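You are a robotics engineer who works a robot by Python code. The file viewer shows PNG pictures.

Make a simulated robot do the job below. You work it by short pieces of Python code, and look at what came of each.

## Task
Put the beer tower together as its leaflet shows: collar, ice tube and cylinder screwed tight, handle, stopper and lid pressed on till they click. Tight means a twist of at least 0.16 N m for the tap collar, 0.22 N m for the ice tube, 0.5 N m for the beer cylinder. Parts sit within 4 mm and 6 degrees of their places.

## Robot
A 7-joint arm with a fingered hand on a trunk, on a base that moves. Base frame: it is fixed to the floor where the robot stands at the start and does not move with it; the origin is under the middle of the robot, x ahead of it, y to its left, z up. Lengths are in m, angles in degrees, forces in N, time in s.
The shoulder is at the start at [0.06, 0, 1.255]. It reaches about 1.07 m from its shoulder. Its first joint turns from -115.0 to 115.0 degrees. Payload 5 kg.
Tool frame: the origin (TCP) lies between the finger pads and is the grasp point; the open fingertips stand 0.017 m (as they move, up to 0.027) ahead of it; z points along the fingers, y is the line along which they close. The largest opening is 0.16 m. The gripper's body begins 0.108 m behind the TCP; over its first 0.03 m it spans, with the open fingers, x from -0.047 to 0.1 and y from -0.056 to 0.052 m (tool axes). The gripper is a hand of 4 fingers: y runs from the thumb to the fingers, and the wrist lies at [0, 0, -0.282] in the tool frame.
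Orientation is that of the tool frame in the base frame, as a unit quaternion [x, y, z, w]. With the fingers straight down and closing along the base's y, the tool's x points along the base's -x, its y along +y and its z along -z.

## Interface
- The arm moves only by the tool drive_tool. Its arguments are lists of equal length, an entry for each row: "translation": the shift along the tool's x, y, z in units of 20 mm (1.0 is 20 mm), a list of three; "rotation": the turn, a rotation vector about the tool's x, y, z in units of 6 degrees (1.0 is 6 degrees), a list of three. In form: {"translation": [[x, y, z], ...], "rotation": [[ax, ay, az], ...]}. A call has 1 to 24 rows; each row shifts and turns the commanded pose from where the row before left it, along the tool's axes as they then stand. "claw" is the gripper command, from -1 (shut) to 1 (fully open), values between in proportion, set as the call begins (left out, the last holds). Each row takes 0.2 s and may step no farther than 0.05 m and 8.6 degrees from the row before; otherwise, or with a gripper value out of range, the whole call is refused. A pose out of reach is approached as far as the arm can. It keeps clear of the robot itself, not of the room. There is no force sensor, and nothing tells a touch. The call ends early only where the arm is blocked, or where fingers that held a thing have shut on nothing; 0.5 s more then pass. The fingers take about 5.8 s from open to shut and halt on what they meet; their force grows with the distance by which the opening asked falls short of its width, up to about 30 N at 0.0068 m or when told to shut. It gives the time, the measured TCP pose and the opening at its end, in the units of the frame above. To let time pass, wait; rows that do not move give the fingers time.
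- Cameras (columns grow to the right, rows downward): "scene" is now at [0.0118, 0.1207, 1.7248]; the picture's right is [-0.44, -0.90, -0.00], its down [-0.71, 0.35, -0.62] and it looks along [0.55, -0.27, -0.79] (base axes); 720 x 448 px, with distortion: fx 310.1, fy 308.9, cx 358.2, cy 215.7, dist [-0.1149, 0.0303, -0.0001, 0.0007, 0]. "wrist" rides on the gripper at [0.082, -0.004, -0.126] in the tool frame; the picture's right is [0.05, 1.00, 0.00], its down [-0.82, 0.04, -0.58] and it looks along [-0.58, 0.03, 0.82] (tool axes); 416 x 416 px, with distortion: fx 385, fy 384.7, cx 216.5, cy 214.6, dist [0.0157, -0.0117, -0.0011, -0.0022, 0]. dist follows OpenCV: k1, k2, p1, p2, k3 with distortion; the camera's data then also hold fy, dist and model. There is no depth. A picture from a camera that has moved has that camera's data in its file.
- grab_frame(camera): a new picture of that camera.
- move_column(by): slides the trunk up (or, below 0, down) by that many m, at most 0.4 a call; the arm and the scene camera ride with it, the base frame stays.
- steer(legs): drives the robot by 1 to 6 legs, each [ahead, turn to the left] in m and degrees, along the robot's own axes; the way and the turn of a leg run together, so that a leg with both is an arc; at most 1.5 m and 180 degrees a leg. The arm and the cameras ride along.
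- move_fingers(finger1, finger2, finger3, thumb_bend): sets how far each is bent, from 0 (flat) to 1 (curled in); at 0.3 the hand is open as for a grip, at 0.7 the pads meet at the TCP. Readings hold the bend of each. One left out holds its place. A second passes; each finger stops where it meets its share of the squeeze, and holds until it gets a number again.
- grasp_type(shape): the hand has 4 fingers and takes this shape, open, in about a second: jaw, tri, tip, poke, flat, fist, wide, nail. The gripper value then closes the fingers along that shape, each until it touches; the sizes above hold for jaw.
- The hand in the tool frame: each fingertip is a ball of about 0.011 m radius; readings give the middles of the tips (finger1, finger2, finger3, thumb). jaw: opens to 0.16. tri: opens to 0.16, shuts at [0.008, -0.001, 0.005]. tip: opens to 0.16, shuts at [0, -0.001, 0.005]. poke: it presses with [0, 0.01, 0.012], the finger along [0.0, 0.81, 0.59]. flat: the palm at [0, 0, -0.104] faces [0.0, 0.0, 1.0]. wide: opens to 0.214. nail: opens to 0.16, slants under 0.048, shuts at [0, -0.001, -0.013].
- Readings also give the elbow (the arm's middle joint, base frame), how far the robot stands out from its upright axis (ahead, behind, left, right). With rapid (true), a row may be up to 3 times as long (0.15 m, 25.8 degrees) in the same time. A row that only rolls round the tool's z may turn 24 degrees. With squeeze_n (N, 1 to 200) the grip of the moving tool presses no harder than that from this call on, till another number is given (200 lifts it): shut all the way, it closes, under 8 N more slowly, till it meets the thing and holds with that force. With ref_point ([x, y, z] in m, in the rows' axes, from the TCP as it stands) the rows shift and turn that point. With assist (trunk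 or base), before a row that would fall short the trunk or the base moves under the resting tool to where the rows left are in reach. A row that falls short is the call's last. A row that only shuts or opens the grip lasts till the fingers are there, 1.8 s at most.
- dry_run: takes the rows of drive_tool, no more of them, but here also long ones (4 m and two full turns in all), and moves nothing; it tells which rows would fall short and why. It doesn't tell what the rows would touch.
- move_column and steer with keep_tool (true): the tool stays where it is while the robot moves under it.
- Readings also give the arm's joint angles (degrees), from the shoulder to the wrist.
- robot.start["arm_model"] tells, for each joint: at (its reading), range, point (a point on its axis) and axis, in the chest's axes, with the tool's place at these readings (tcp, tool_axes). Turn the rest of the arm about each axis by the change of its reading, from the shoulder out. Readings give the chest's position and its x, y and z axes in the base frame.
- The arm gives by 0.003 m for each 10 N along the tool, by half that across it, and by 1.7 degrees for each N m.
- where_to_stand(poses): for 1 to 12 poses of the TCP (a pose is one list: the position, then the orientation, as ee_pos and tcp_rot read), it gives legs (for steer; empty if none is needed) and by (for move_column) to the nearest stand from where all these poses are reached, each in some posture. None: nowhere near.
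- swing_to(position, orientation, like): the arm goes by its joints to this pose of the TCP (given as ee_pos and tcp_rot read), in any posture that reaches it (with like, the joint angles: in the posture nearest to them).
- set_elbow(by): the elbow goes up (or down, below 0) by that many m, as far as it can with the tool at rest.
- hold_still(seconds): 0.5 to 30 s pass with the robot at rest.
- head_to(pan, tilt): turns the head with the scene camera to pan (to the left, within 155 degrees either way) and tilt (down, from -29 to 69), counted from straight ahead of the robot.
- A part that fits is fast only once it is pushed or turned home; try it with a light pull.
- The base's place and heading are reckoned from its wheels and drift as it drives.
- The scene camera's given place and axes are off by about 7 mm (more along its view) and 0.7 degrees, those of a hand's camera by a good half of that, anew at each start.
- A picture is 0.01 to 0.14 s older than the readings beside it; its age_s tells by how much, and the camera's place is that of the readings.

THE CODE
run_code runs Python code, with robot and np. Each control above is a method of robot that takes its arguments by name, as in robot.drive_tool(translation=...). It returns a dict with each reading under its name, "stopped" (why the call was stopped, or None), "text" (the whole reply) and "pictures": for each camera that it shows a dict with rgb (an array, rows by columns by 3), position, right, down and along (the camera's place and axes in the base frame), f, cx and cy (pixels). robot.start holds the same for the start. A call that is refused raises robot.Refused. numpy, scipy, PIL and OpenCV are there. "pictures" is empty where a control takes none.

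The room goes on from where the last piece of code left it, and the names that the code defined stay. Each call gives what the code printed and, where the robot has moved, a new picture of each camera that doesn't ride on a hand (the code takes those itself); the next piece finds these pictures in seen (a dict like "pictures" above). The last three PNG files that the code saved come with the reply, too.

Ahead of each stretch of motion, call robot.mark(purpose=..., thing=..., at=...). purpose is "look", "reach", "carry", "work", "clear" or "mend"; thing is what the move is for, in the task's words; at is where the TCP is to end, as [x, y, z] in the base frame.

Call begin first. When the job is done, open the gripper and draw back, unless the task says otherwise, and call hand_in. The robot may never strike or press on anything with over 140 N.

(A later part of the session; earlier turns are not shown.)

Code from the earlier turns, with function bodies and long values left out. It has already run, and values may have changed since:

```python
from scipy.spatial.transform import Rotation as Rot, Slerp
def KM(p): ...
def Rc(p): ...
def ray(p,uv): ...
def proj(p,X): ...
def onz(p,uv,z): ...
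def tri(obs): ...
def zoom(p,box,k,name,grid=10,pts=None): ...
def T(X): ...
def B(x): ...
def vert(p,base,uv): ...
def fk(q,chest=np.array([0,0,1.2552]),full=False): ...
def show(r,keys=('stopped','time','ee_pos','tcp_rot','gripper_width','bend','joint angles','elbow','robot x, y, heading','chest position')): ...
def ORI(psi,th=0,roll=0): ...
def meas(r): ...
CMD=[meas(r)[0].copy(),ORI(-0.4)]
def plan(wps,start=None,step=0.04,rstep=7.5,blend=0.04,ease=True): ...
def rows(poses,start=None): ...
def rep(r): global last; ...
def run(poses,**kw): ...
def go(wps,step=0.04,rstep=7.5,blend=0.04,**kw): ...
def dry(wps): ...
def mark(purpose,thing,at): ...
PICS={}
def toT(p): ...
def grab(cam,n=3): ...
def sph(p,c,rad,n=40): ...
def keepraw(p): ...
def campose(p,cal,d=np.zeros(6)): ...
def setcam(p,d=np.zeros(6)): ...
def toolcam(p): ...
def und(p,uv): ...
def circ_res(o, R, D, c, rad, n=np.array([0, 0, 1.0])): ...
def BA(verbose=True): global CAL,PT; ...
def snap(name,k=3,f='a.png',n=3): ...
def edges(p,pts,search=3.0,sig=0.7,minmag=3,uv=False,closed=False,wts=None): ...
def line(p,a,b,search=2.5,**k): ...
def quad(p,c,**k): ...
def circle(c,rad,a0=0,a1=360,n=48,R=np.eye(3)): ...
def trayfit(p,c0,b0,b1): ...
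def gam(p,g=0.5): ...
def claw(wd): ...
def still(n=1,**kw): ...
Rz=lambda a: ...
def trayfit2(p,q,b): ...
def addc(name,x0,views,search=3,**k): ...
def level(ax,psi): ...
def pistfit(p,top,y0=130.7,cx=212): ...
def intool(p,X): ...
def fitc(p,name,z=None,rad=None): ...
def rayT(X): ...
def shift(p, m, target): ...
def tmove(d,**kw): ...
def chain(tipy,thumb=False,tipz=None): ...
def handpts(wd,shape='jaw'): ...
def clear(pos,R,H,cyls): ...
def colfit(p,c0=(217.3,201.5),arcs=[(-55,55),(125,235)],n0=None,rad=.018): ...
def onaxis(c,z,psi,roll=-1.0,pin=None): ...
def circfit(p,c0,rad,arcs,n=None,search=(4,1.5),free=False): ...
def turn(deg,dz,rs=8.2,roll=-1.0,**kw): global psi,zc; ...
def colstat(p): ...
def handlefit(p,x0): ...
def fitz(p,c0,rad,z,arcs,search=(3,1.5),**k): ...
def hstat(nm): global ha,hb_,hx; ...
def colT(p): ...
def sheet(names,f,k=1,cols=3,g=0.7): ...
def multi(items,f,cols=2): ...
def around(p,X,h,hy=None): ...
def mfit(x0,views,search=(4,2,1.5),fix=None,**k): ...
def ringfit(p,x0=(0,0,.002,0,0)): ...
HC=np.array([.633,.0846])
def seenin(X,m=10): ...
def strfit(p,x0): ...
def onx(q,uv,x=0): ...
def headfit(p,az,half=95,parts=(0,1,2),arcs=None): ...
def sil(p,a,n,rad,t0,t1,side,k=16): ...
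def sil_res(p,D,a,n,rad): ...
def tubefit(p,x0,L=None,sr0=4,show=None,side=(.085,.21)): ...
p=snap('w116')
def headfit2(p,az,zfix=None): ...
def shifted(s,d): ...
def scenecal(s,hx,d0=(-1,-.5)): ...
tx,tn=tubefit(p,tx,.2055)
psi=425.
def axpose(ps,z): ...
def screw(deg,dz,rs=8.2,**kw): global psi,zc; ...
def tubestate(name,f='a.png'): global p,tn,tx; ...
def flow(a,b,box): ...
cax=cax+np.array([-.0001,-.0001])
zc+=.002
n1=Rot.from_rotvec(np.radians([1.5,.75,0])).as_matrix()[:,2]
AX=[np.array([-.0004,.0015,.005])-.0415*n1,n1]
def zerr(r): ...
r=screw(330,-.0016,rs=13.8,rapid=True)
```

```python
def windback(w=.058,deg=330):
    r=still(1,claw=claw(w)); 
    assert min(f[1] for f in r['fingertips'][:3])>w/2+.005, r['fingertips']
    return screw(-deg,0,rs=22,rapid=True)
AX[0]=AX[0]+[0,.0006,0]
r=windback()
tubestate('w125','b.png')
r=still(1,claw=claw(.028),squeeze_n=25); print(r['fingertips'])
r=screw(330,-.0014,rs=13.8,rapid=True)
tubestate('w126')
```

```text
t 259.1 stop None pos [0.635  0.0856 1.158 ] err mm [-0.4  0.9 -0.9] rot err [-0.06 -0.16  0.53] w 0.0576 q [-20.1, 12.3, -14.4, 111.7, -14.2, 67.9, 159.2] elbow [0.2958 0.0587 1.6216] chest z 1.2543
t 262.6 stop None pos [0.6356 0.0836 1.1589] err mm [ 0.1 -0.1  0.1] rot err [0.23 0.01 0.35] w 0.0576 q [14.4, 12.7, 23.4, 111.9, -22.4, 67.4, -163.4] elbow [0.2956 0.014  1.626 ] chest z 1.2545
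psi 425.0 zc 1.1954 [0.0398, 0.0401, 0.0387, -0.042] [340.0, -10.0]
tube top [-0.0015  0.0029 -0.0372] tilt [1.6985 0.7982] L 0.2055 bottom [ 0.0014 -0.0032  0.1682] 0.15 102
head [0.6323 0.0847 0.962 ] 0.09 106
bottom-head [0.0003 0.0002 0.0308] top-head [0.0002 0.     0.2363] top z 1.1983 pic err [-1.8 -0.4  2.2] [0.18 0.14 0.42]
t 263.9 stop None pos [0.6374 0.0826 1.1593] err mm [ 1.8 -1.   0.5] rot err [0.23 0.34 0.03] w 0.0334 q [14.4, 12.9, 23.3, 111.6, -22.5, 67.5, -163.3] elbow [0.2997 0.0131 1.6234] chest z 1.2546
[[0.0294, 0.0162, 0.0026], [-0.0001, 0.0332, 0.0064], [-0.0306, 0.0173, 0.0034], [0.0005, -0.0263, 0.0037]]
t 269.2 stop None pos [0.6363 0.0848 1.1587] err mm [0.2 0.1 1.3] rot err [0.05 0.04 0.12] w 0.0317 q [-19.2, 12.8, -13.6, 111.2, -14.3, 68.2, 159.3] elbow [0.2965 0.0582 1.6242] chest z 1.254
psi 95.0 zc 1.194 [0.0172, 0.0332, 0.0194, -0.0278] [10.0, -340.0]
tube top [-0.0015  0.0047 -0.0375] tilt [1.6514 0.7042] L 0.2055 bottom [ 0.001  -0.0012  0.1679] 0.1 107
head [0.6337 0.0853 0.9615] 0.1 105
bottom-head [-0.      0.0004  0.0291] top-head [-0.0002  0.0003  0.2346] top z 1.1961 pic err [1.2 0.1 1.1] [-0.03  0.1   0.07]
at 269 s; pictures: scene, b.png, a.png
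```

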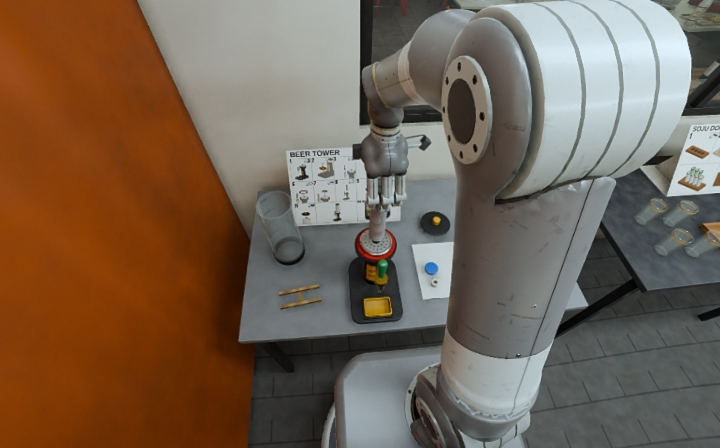

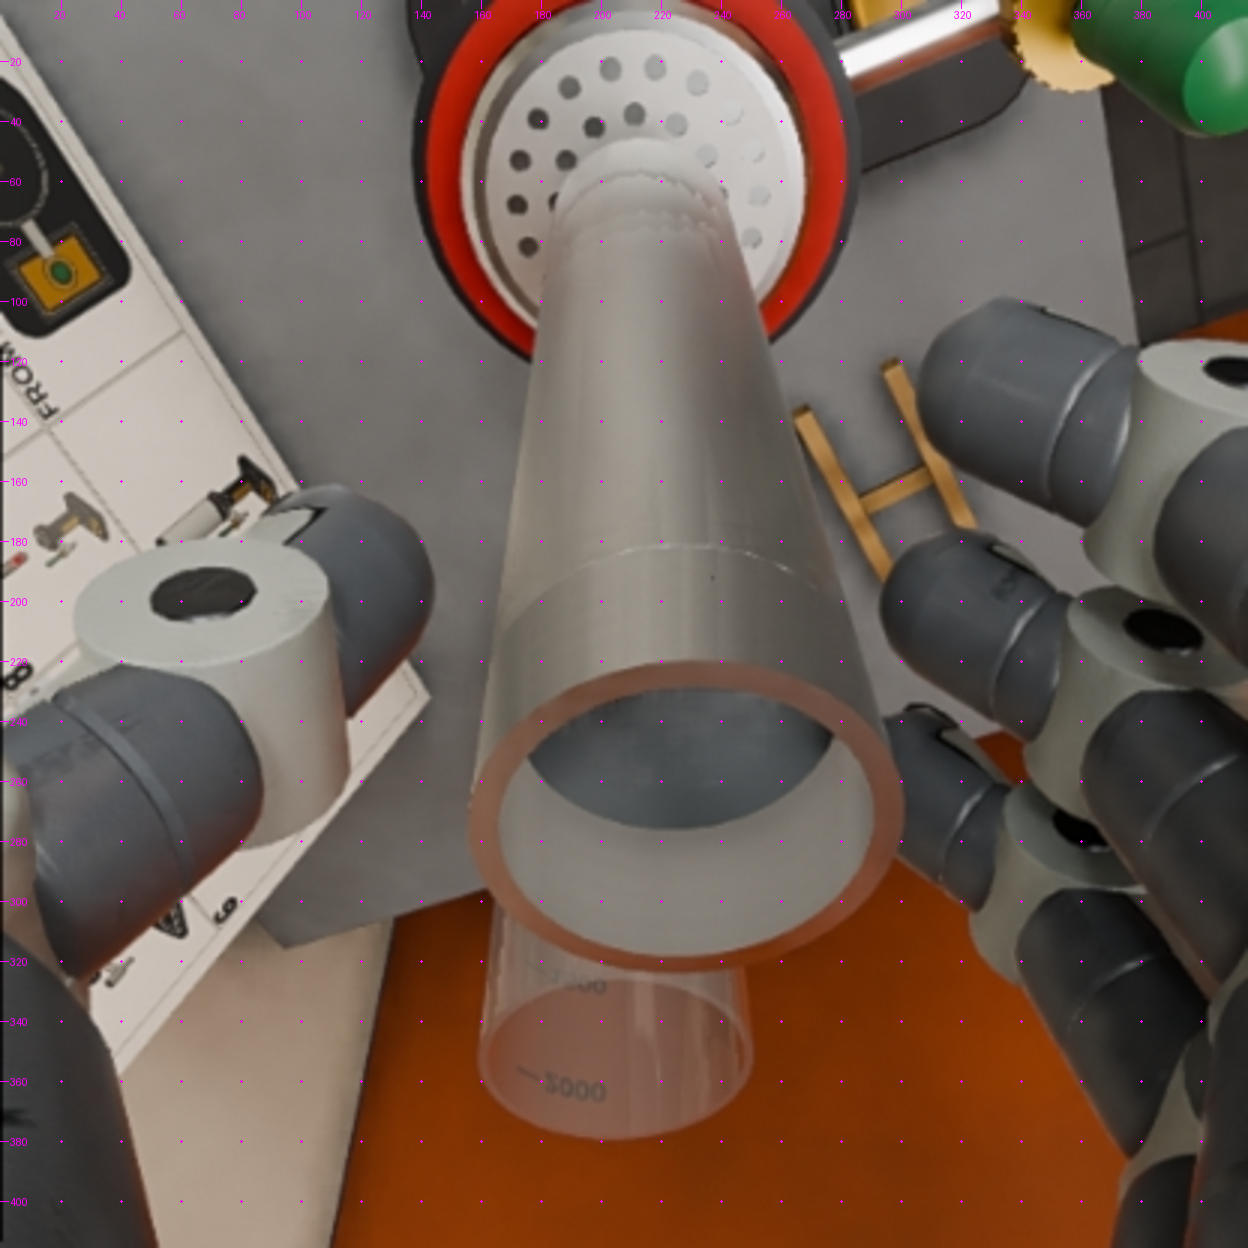

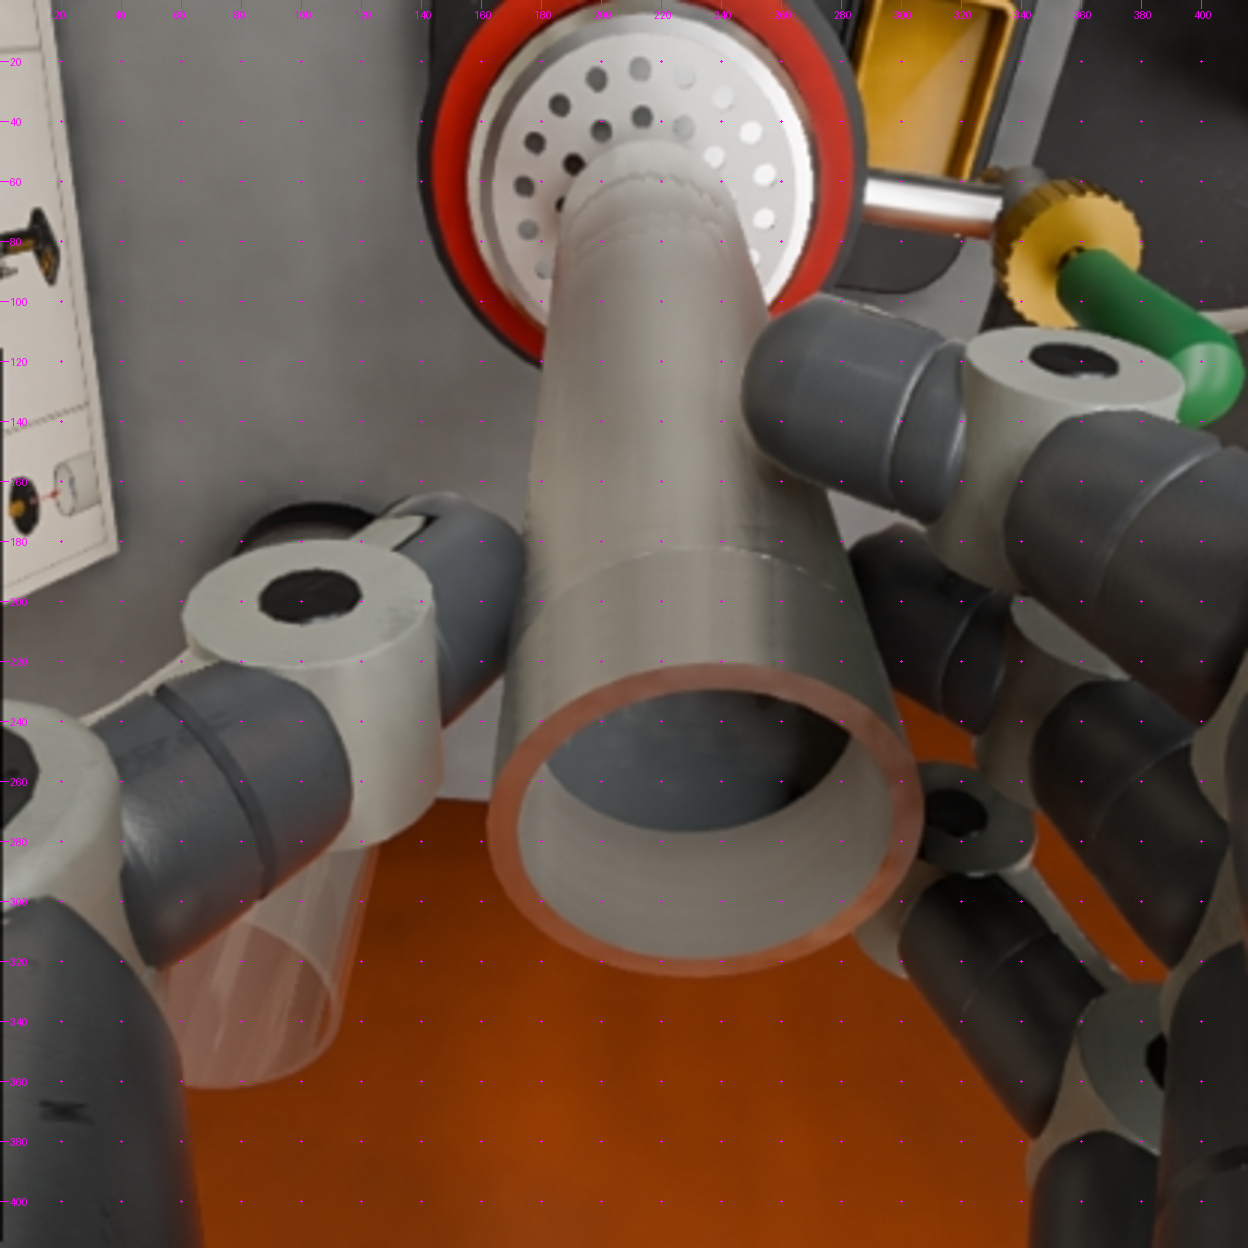

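```python
multi([(PICS[n],(165,140,305,230),6,None) for n in('w125','w126','w123','w124')],'c.png',2)
r=still(1,claw=claw(.06))
AX[0]=AX[0]+[0,.0015,0]
r=screw(-330,0,rs=22,rapid=True)
r=still(1,claw=-1,squeeze_n=25); print(r['fingertips'])
tubestate('w127','b.png')
for dg in(140,65,65,60):
    r=screw(dg,-.00125*dg/360)
    if zerr(r)>.6 or r['stopped']: break
tubestate('w128')
```

```text
t 270.5 stop None pos [0.6345 0.0862 1.1561] err mm [-1.5  1.5 -1.3] rot err [-0.09  0.26  0.37] w 0.0592 q [-19.1, 12.9, -13.5, 111.4, -14.2, 68.0, 159.1] elbow [0.2965 0.0582 1.6242] chest z 1.2552
t 274.2 stop None pos [0.6357 0.083  1.1561] err mm [-1.3  0.  -1.3] rot err [0.07 0.33 0.24] w 0.0596 q [15.2, 13.3, 24.5, 111.7, -23.1, 67.3, -162.8] elbow [0.3023 0.0082 1.6253] chest z 1.2554
psi 425.0 zc 1.194 [0.0391, 0.0417, 0.0403, -0.0432] [350.0, -10.0]
t 277.1 stop None pos [0.6384 0.0841 1.1551] err mm [ 1.5  1.1 -2.3] rot err [-0.1   0.5   0.14] w 0.0219 q [15.2, 13.5, 24.4, 111.6, -23.2, 67.4, -162.7] elbow [0.299  0.0071 1.6233] chest z 1.255
[[0.0306, 0.0036, 0.0042], [-0.0003, 0.0346, 0.0063], [-0.0299, 0.0039, 0.0038], [-0.0002, -0.0265, 0.0045]]
tube top [-0.001   0.0061 -0.0396] tilt [1.8446 0.5539] L 0.2055 bottom [ 0.001  -0.0005  0.1658] 0.09 101
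head [0.6324 0.085  0.9603] 0.09 107
bottom-head [0.0002 0.0003 0.0296] top-head [0.0006 0.0004 0.2351] top z 1.1954 pic err [ 0.2 -0.3 -1.8] [-0.05  0.51  0.18]
t 281.1 stop None pos [0.6274 0.085  1.1548] err mm [-2.6  0.6 -2.1] rot err [ 0.01 -0.11  0.76] w 0.0208 q [0.3, 9.7, 8.9, 115.5, -19.3, 62.6, -23.2] elbow [0.2798 0.0301 1.6317] chest z 1.2549
psi 285.0 zc 1.1935 [0.0034, 0.035, 0.0035, -0.0259] [200.0, -150.0]
tube top [-0.0009  0.0068 -0.0398] tilt [1.4645 0.5713] L 0.2055 bottom [0.0011 0.0016 0.1657] 0.14 103
head [0.6338 0.0838 0.9613] 0.09 105
bottom-head [ 0.0002 -0.0003  0.0287] top-head [ 0.0001 -0.0003  0.2342] top z 1.1955 pic err [-1.9 -2.  -1.4] [0.14 0.04 0.81]
at 281 s; pictures: scene, c.png, b.png, a.png
```

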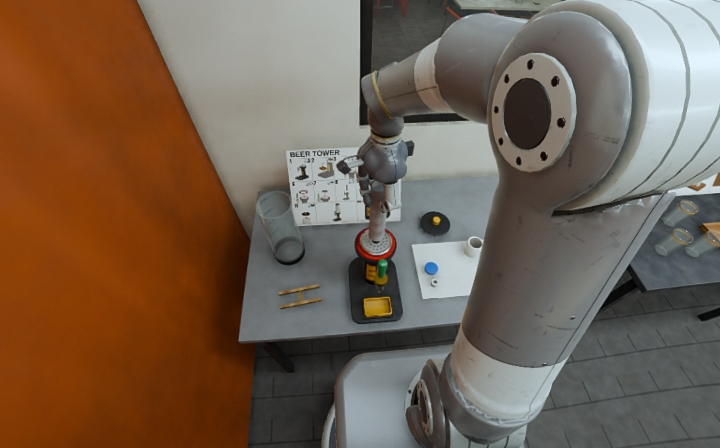

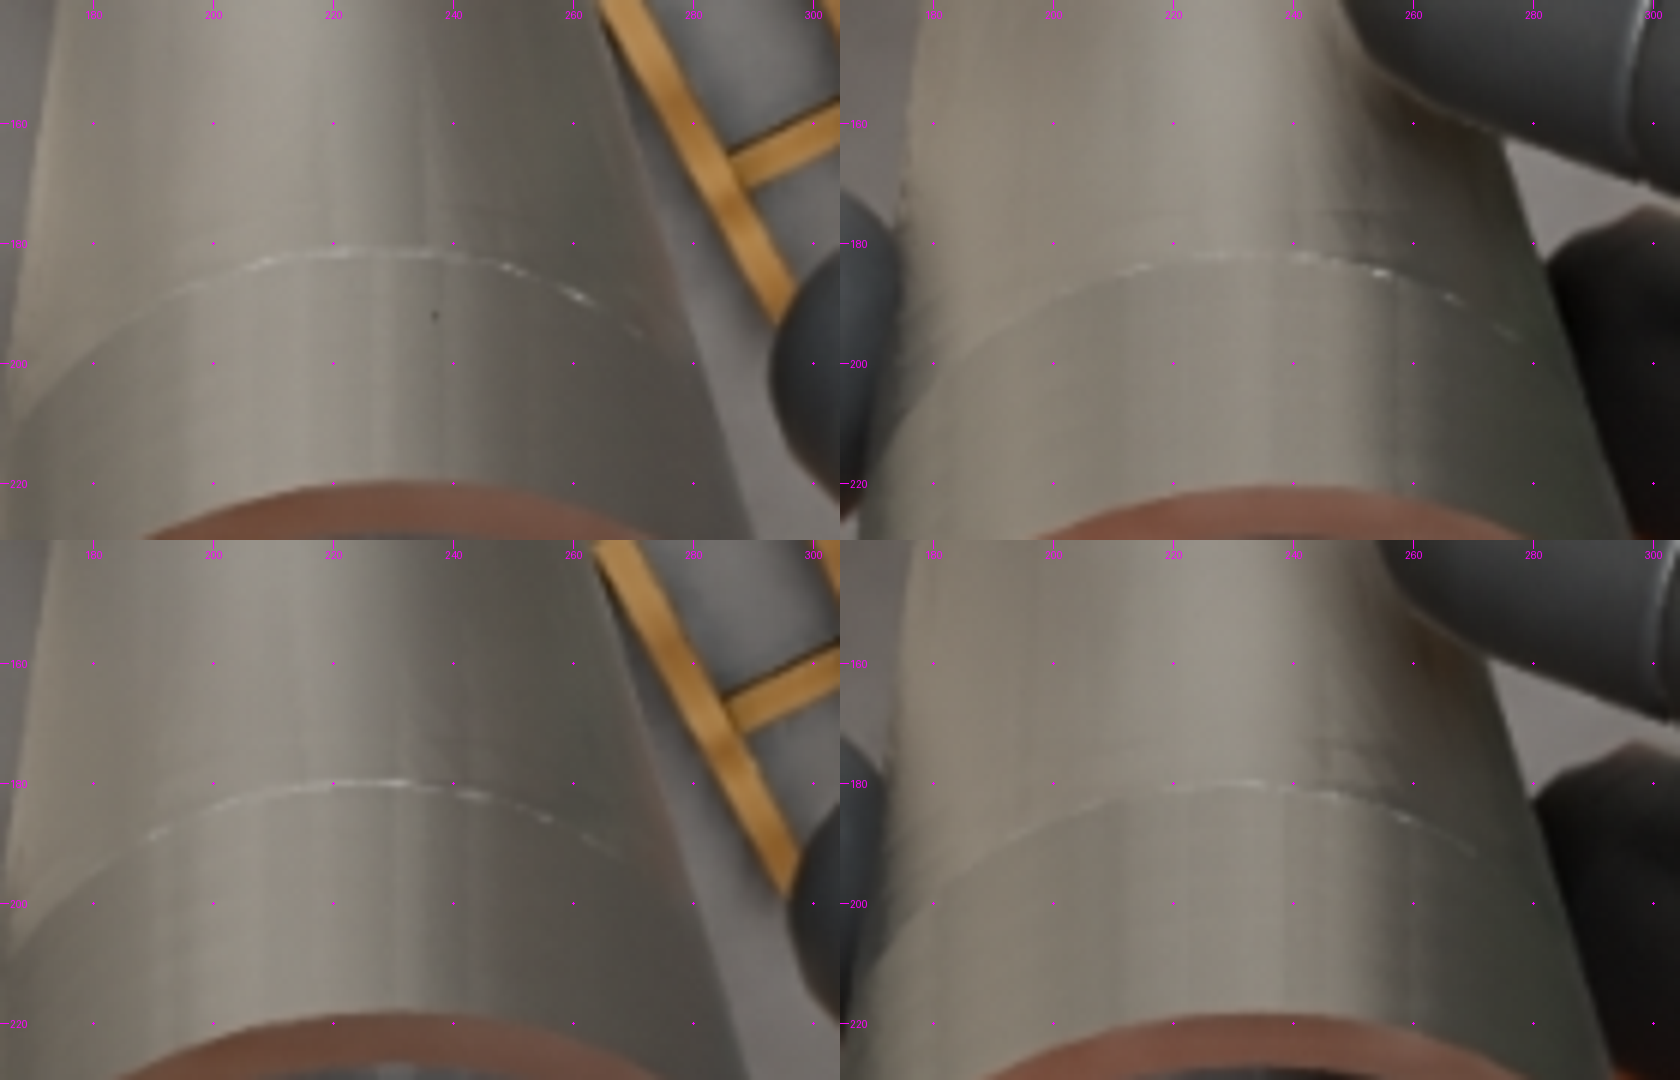

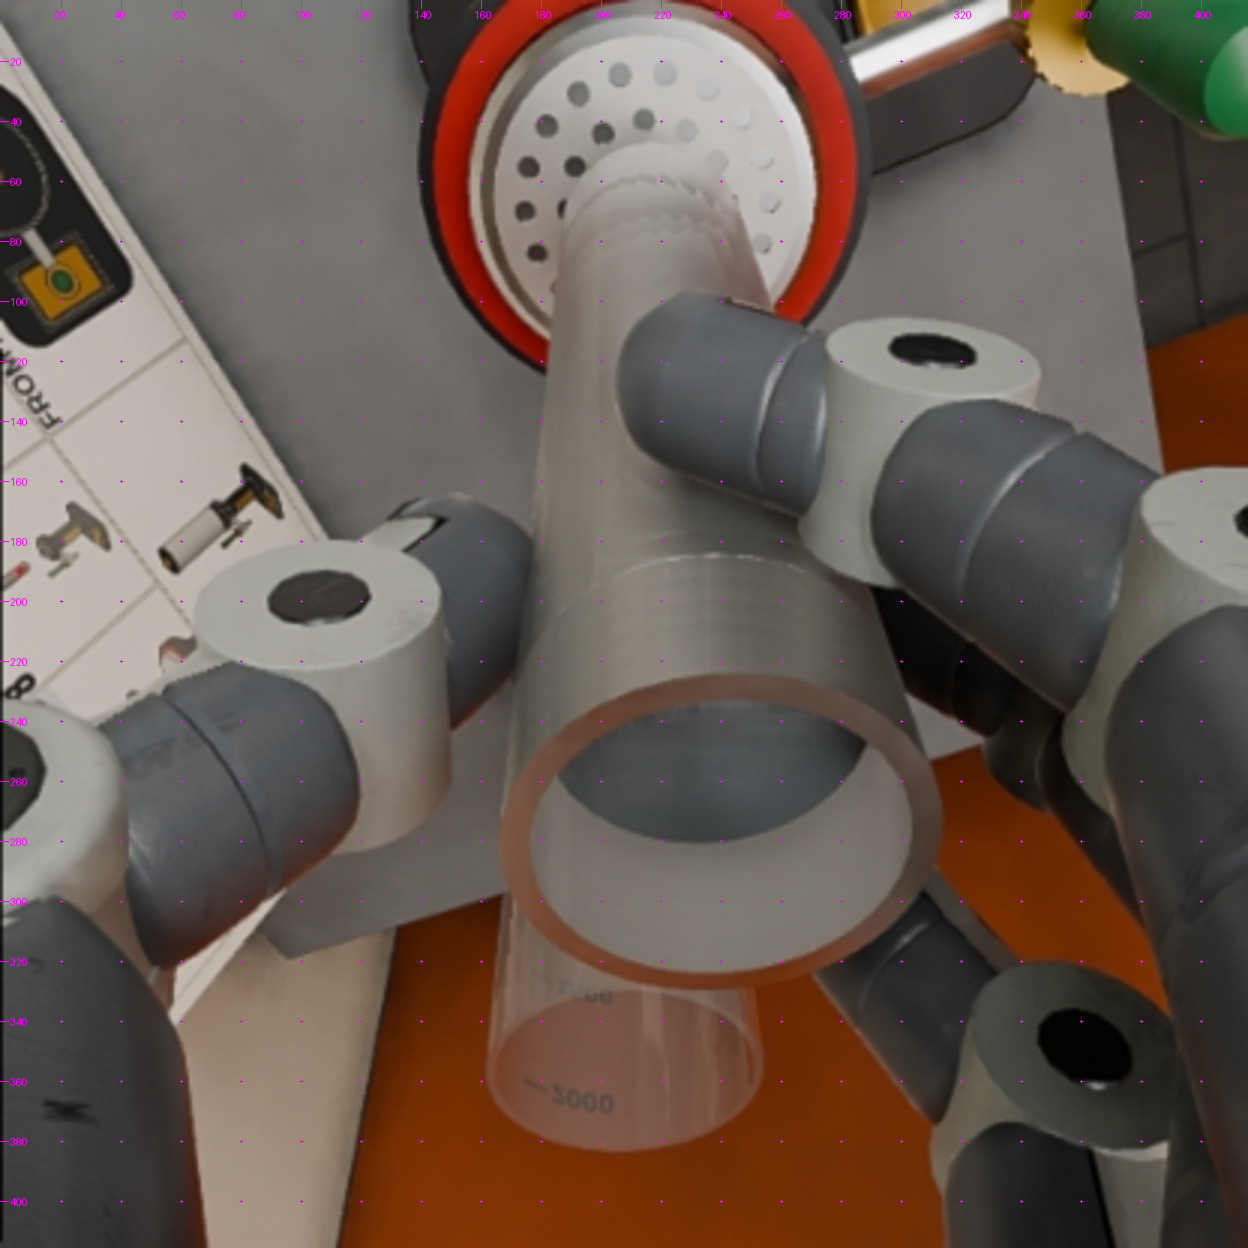

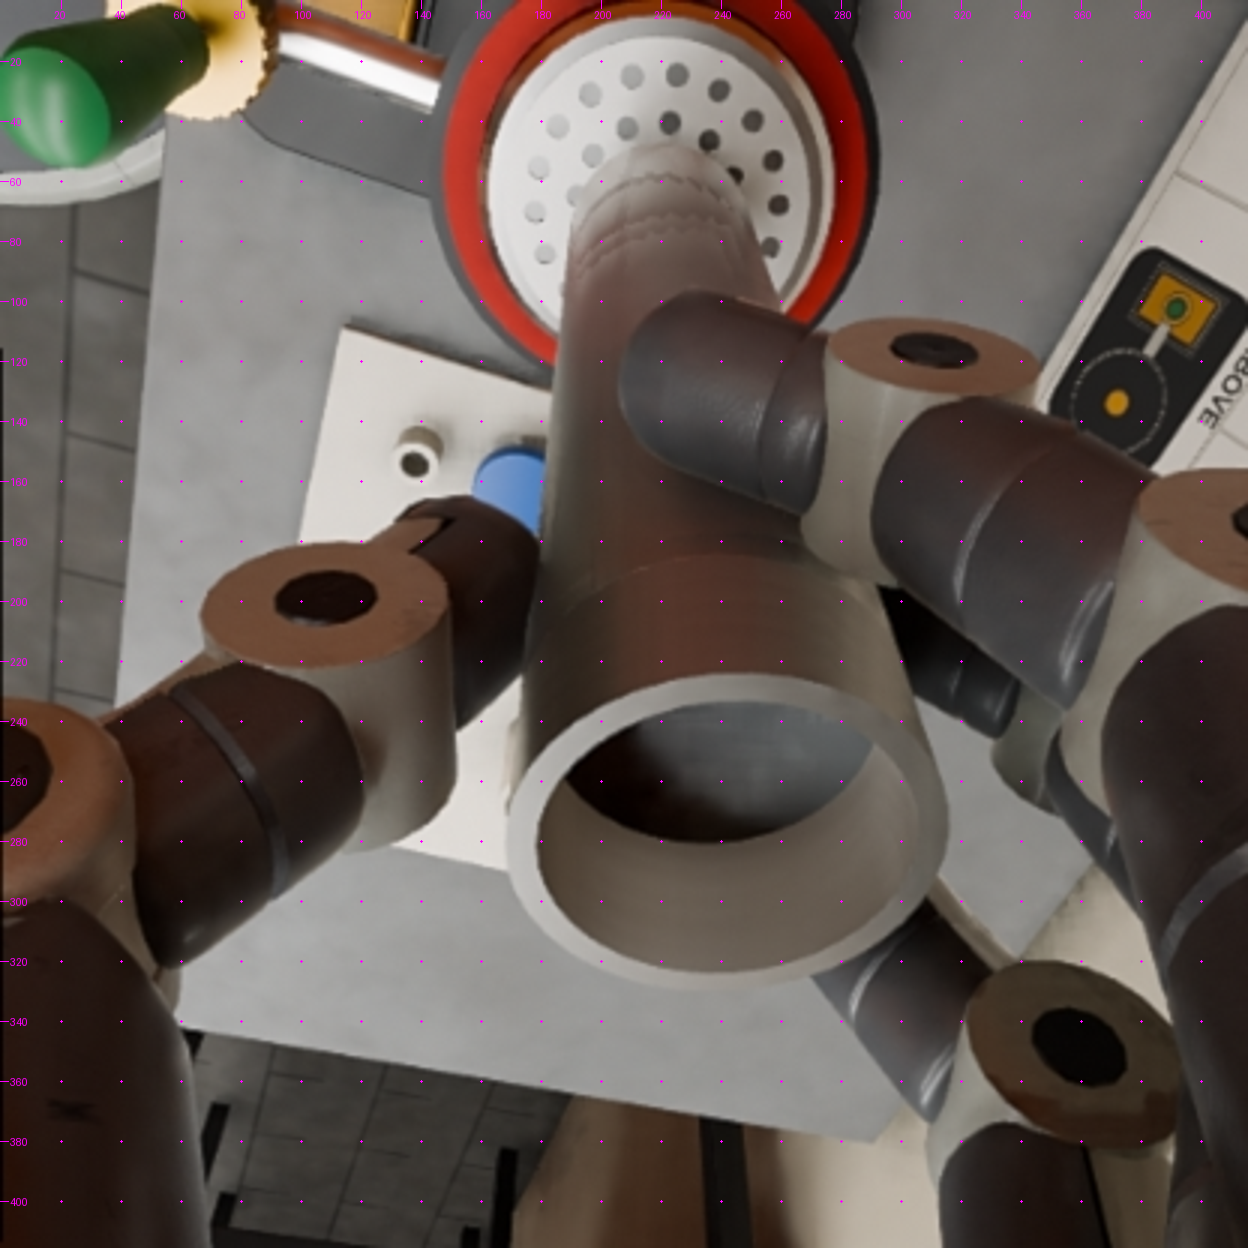

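```python
r=screw(16,0,rs=4,squeeze_n=30)
tubestate('w129')
```

```text
t 282.2 stop None pos [0.627  0.0852 1.1549] err mm [-3.  -0.3 -2. ] rot err [ 0.33 -0.    1.1 ] w 0.0211 q [-1.4, 9.7, 7.4, 115.5, -19.2, 62.7, -7.5] elbow [0.2792 0.031  1.6308] chest z 1.2549
psi 269.0 zc 1.1935 [0.0034, 0.035, 0.0045, -0.0247] [180.0, -170.0]
tube top [-0.0008  0.0073 -0.0398] tilt [1.4378 0.2903] L 0.2055 bottom [0.0003 0.0022 0.1656] 0.16 105
head [0.6335 0.0829 0.9613] 0.12 102
bottom-head [ 0.0002 -0.0005  0.0283] top-head [ 0.0001 -0.0003  0.2338] top z 1.195 pic err [-2.7 -2.4 -1.9] [0.4  0.05 1.15]
at 282 s; pictures: scene, a.png
```

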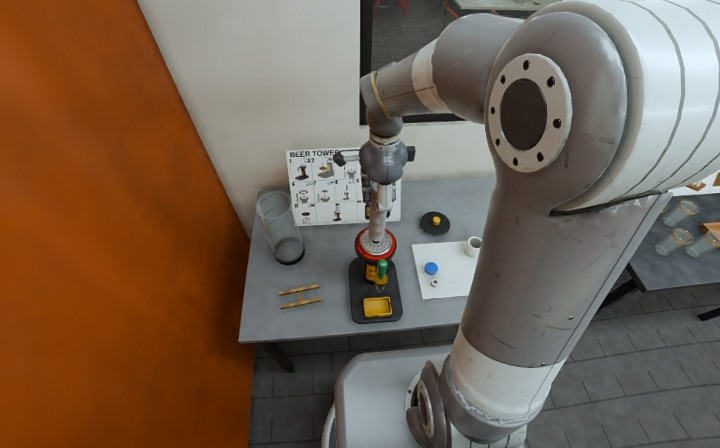

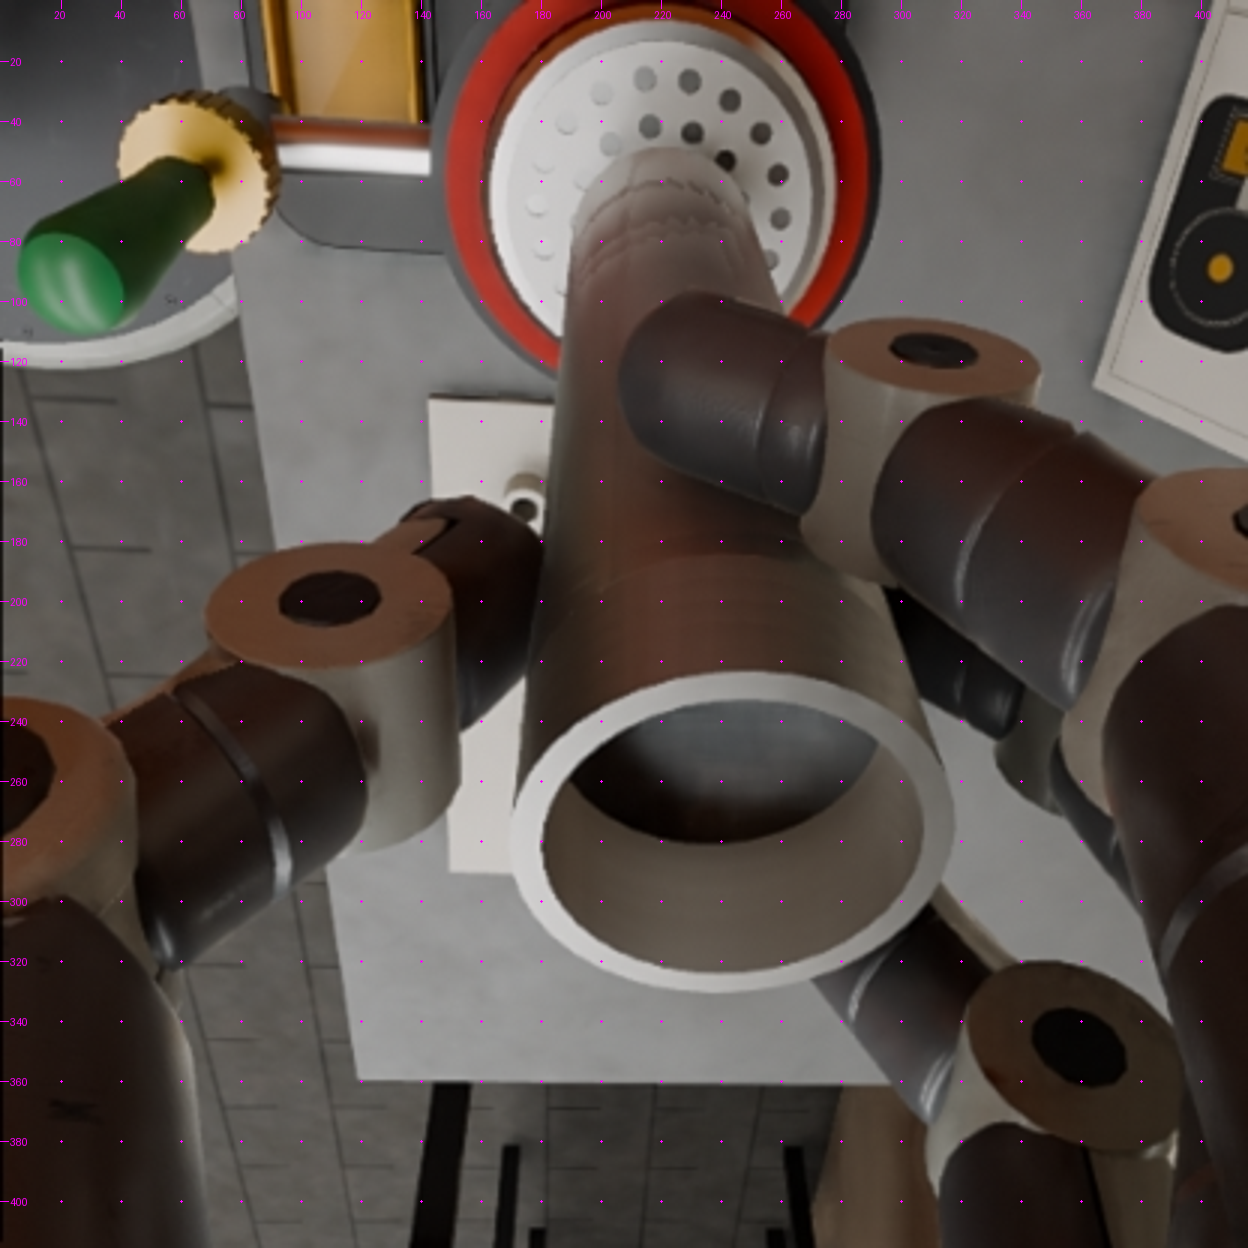

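```python
ST=np.array([.637,-.1229,.7516])
mark('clear','ice tube',CMD[0]+[0,-.09,0])
r=still(1,claw=claw(.068)); print(r['fingertips'])
tubestate('w130','b.png')
tp,tR=p['tool']; TT=tp+tR@tx[:3]
OB=[(*HC,.7,.964,.047),(*HC,.7,.95,.062),(*HC,.7,1.197,.022),(.5135,.0857,.87,1.05,.018),(.702,-.294,.7,.787,.028),(.583,-.124,.7,.75,.012)]
CMD[0]=(meas(r)[0]+tp)/2; CMD[1]=Rot.from_matrix([meas(r)[1],tR]).mean().as_matrix()
R=ORI(330,0,-1.5); g=ST+[0,0,-.0045]-R@np.array([0,.001,.005])
wps=[(CMD[0]+[.005,-.075,.005],ORI(272,0,-1.5)),((.637,-.125,1.08),ORI(300,0,-1.5)),(g+[0,0,.05],R)]
ps=plan(wps,blend=.035,step=.045)
C=np.array([clear(a,b,handpts(.068,'jaw'),OB) for a,b in plan(wps,blend=.035,step=.01)]); print(C.min(0),C.argmin(0),len(ps),clear(g,R,handpts(.068,'jaw'),OB))
if C.min()>.002 and min(f[1] for f in r['fingertips'][:3])>.04:
    mark('reach','stopper',g)
    r=run(ps); p=snap('w131')
```

```text
t 283.9 stop None pos [0.6293 0.085  1.1568] err mm [-0.7 -0.5 -0.1] rot err [0.41 0.08 0.17] w 0.0688 q [-1.5, 9.8, 7.3, 115.1, -19.3, 63.1, -6.7] elbow [0.2795 0.0361 1.631 ] chest z 1.2549
[[0.0291, 0.0451, 0.0059], [0.0003, 0.0464, 0.0076], [-0.0299, 0.0456, 0.0066], [-0.0009, -0.0469, 0.0043]]
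tube top [-0.0017  0.0059 -0.0386] tilt [1.4259 0.3147] L 0.2055 bottom [-0.0006  0.0008  0.1668] 0.14 106
head [0.6337 0.0842 0.9611] 0.09 105
bottom-head [ 0.0002 -0.0005  0.0284] top-head [ 0.0003 -0.0002  0.2339] top z 1.195 pic err [-0.9  0.  -0.7] [0.35 0.11 0.38]
[0.0755 0.0605 0.0084 0.1019 0.116  0.0486] [52 52  0  0 52 52] 13 [0.0755 0.0605 0.1005 0.1415 0.1039 0.0261]
t 287.1 stop None pos [ 0.6364 -0.1242  0.8012] err mm [-0.  -0.3 -0.9] rot err [-0.07 -0.11 -0.03] w 0.0685 q [23.7, 54.1, 5.7, 110.3, -16.6, 18.0, -73.6] elbow [ 0.4836 -0.1055  1.45  ] chest z 1.2549
at 287 s; pictures: scene, b.png, a.png
```

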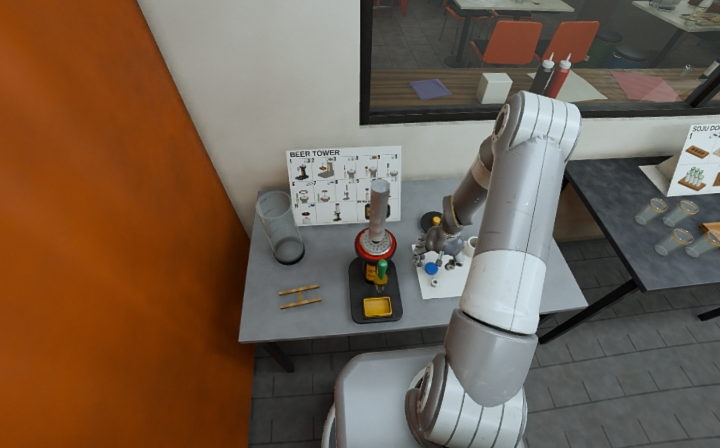

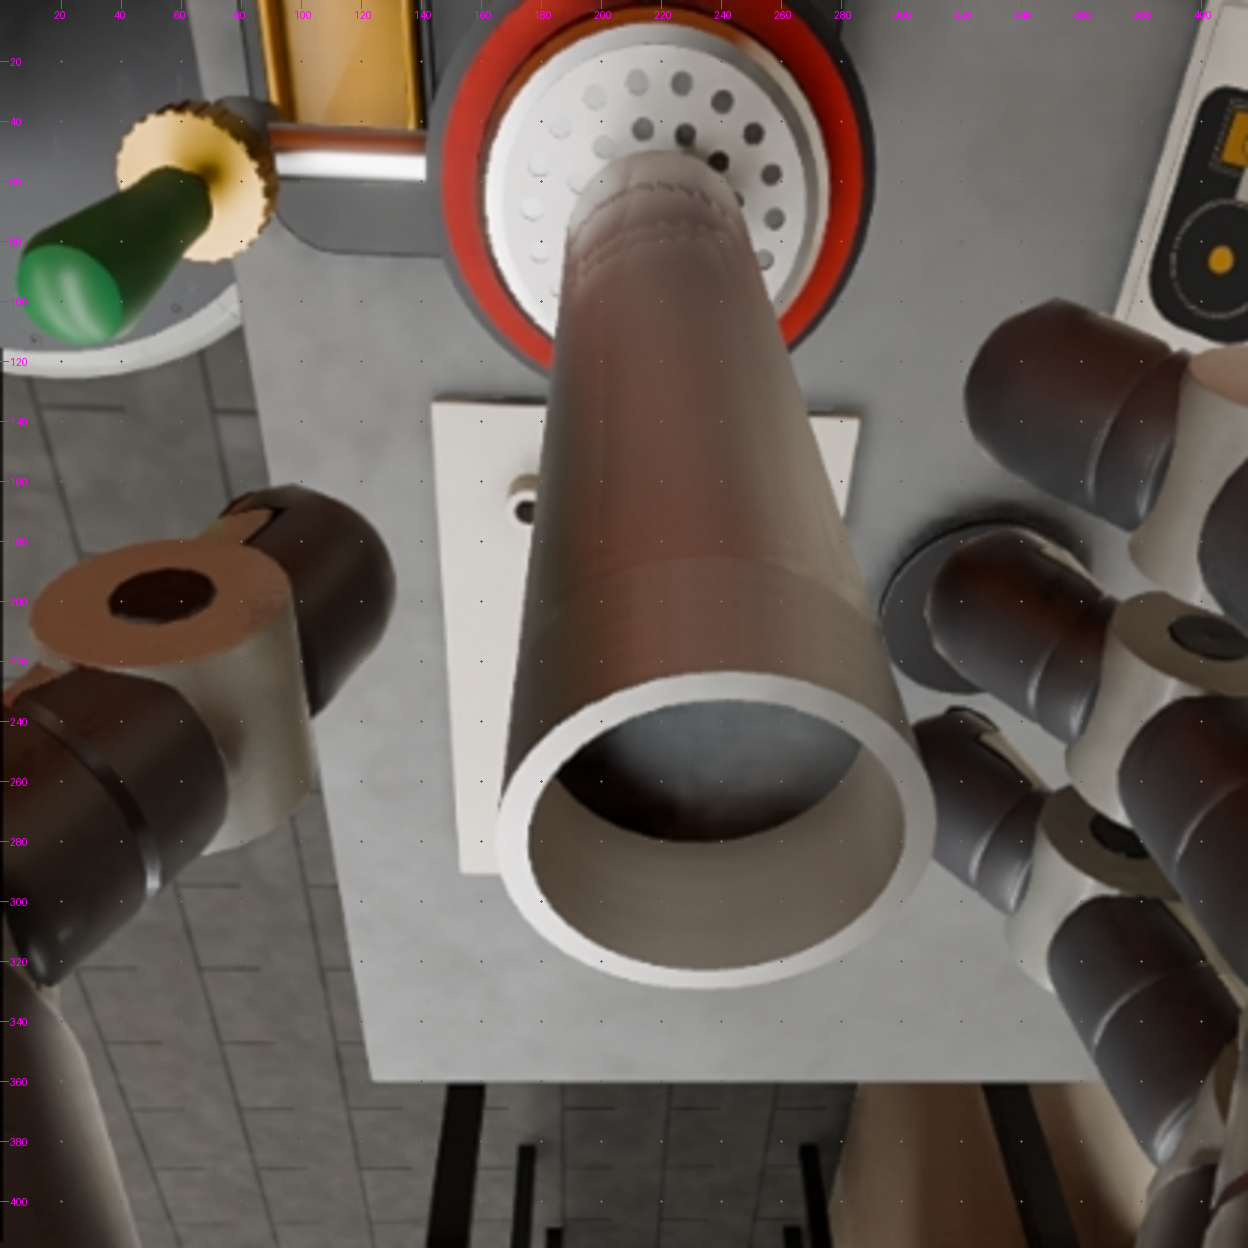

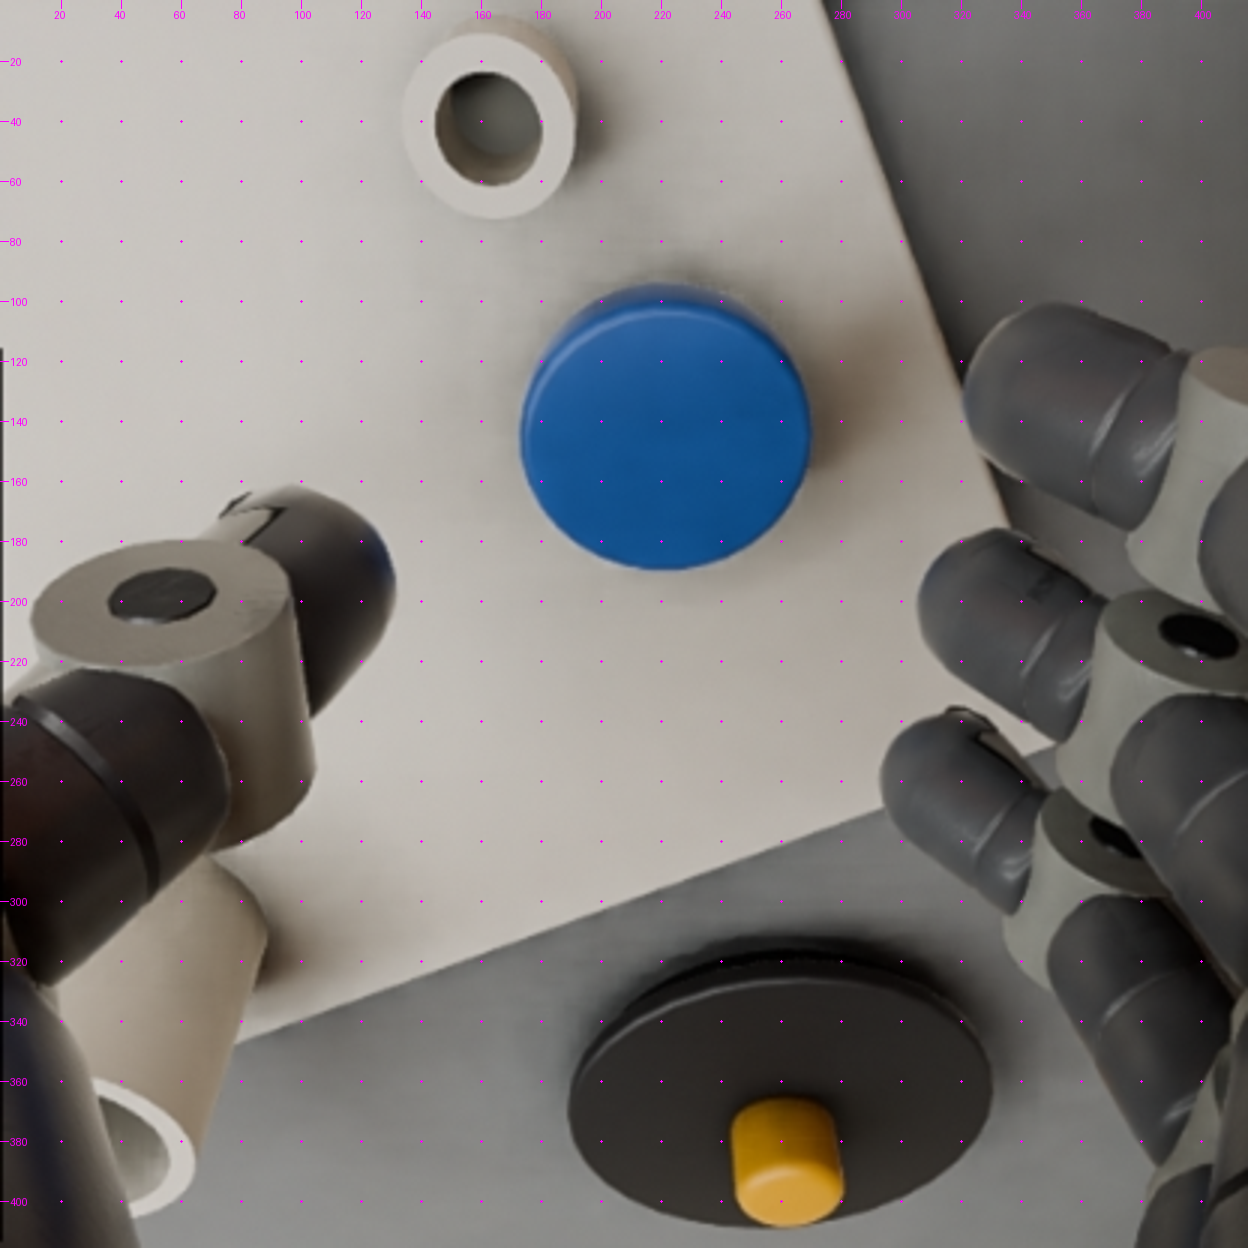

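```python
c=circfit(p,ST,.024,[(240,420)],search=(3,1.5)); print(c,p['tool'][0]-CMD[0])
e=np.array([np.cos(np.radians(150)),np.sin(np.radians(150)),0])
print(vert(p,c+.024*e,(222,94)),vert(p,c+.024*e,(222,101)))
L=seenin(ST); print(L)
L2=sorted(L,key=lambda n:(PICS[n]['position'][2]-.75)/np.linalg.norm(PICS[n]['position']-ST))[:8]; print(L2)
multi([(gam(PICS[n],.7),around(PICS[n],ST,60,55),4,np.vstack([circle(c,.024,n=16),circle(c-[0,0,.008],.024,n=16),circle([c[0],c[1],.728],.018,n=16)])) for n in ['w131']+L2],'a.png',3)
```

```text
circ [ 0.6389 -0.1253  0.7499] n 30 med 0.09
[ 0.6389 -0.1253  0.7499] [ 0.0001 -0.0039  0.0009]
[ 0.6178 -0.1145  0.7409] [ 0.6176 -0.1148  0.7508]
['w2', 'w20', 'w21', 'w22', 'w23', 'w24', 'w33', 'w39', 'w48', 'w53', 'w54', 'w55', 'w60', 'w61', 'w68', 'w69', 'w79', 'w109', 'w110', 'w111', 'w112', 'w120', 'w128', 'w129', 'w130', 'w131']
['w79', 'w55', 'w61', 'w69', 'w54', 'w48', 'w53', 'w60']
at 287 s; pictures: a.png
```

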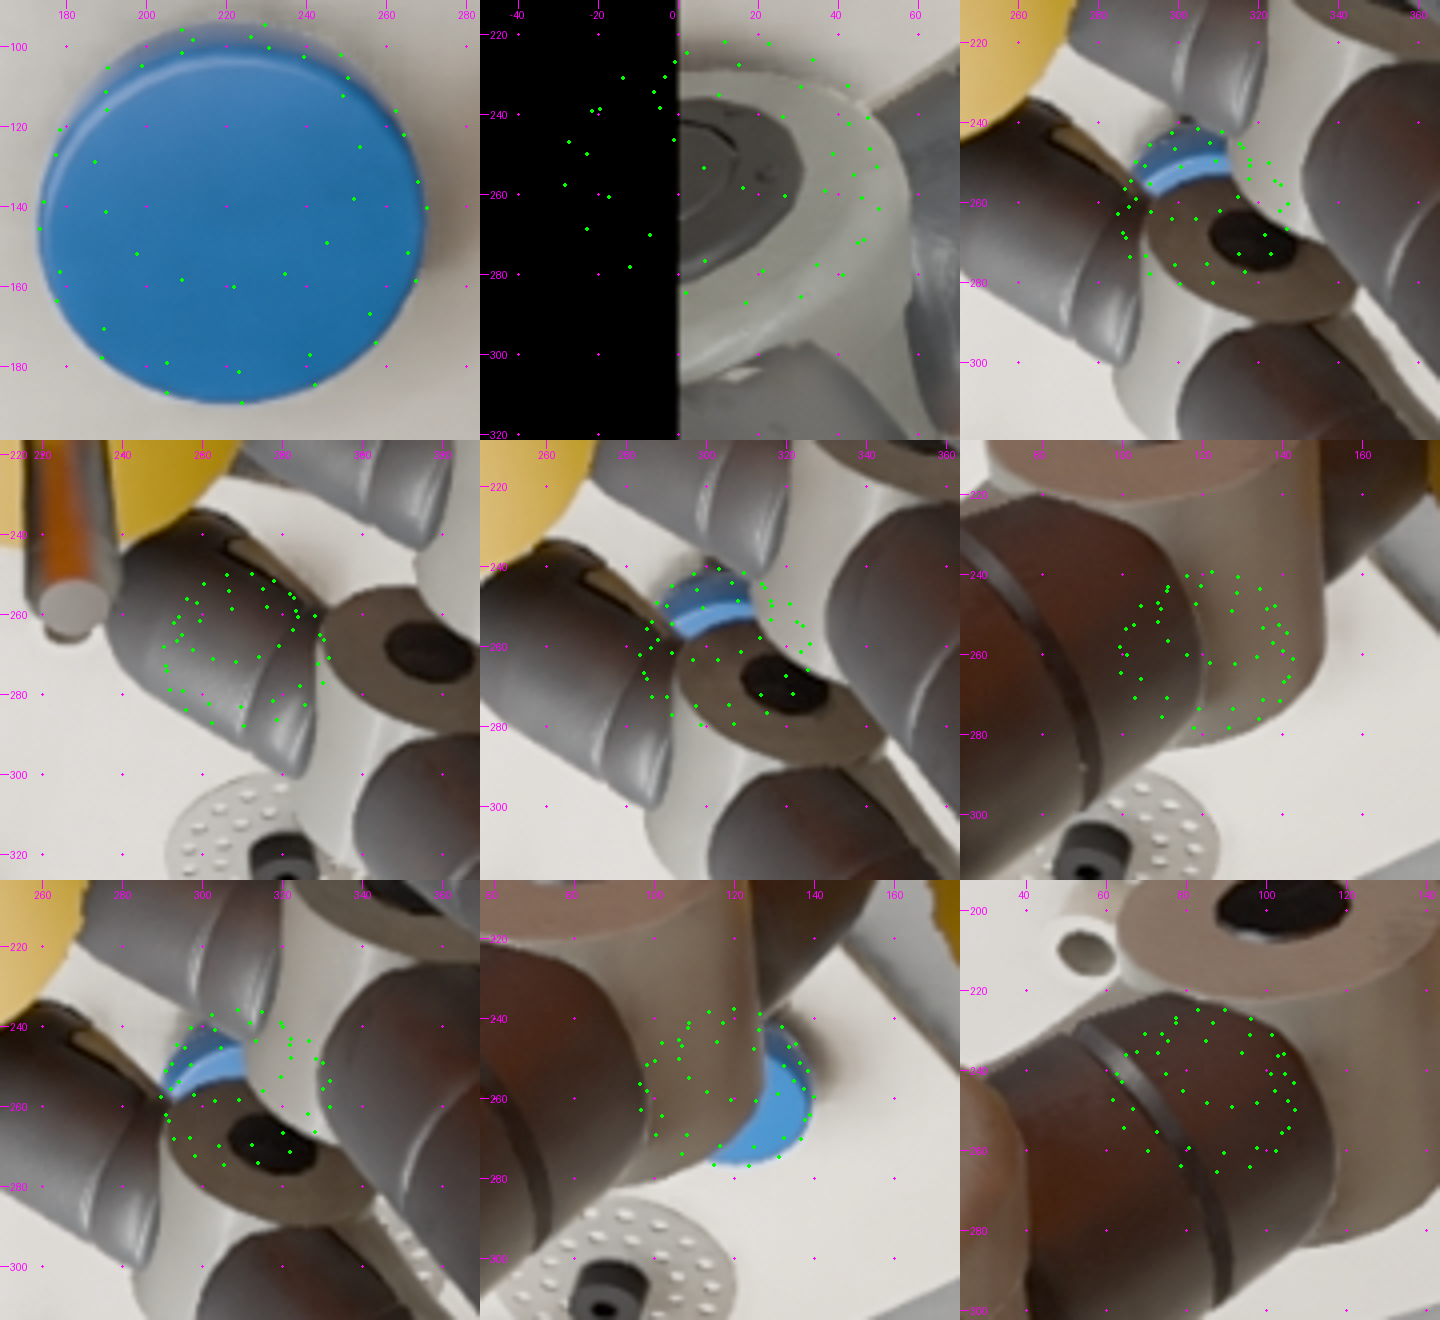

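```python
cs=CMD[0]+CMD[1]@intool(p,c+[-.0002,.0001,.0005]); print(cs)
g=cs+[0,0,-.0042]-R@np.array([-.0003,.001,.005])
mark('reach','stopper',g)
r=go([(g,R)],step=.02,claw=claw(.062))
r=still(1,claw=claw(.005),squeeze_n=14); print(r['fingertips'])
p=snap('w132',f='b.png')
mark('carry','stopper',(HC[0],HC[1],1.206))
r=go([(CMD[0]+[0,0,.035],CMD[1])],step=.014); print(r['fingertips'])
p=snap('w133')
```

```text
[ 0.6385 -0.1212  0.7495]
t 288.3 stop None pos [ 0.6361 -0.1228  0.7513] err mm [-1.6 -0.7  1. ] rot err [-0.19 -0.22 -0.03] w 0.0621 q [22.6, 61.2, 4.7, 106.5, -16.4, 14.1, -71.7] elbow [ 0.5049 -0.1118  1.4078] chest z 1.2553
t 290.0 stop None pos [ 0.6357 -0.1227  0.7517] err mm [-2.  -0.7  1.4] rot err [-0.19 -0.22 -0.03] w 0.0313 q [22.6, 61.1, 4.7, 106.6, -16.3, 14.1, -71.7] elbow [ 0.5094 -0.1075  1.4081] chest z 1.2553
[[0.0299, 0.014, 0.0053], [-0.0005, 0.0328, 0.0061], [-0.0308, 0.013, 0.0051], [-0.0008, -0.0325, 0.0037]]
t 291.3 stop None pos [ 0.6374 -0.123   0.7863] err mm [-0.3 -0.9  1. ] rot err [-0.19 -0.22 -0.03] w 0.0306 q [23.2, 56.4, 5.5, 109.1, -16.9, 16.8, -72.4] elbow [ 0.4916 -0.1052  1.436 ] chest z 1.2552
[[0.0305, 0.0126, 0.0055], [0.0003, 0.0342, 0.006], [-0.0297, 0.0125, 0.0049], [-0.0008, -0.0325, 0.0037]]
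at 291 s; pictures: scene, b.png, a.png
```

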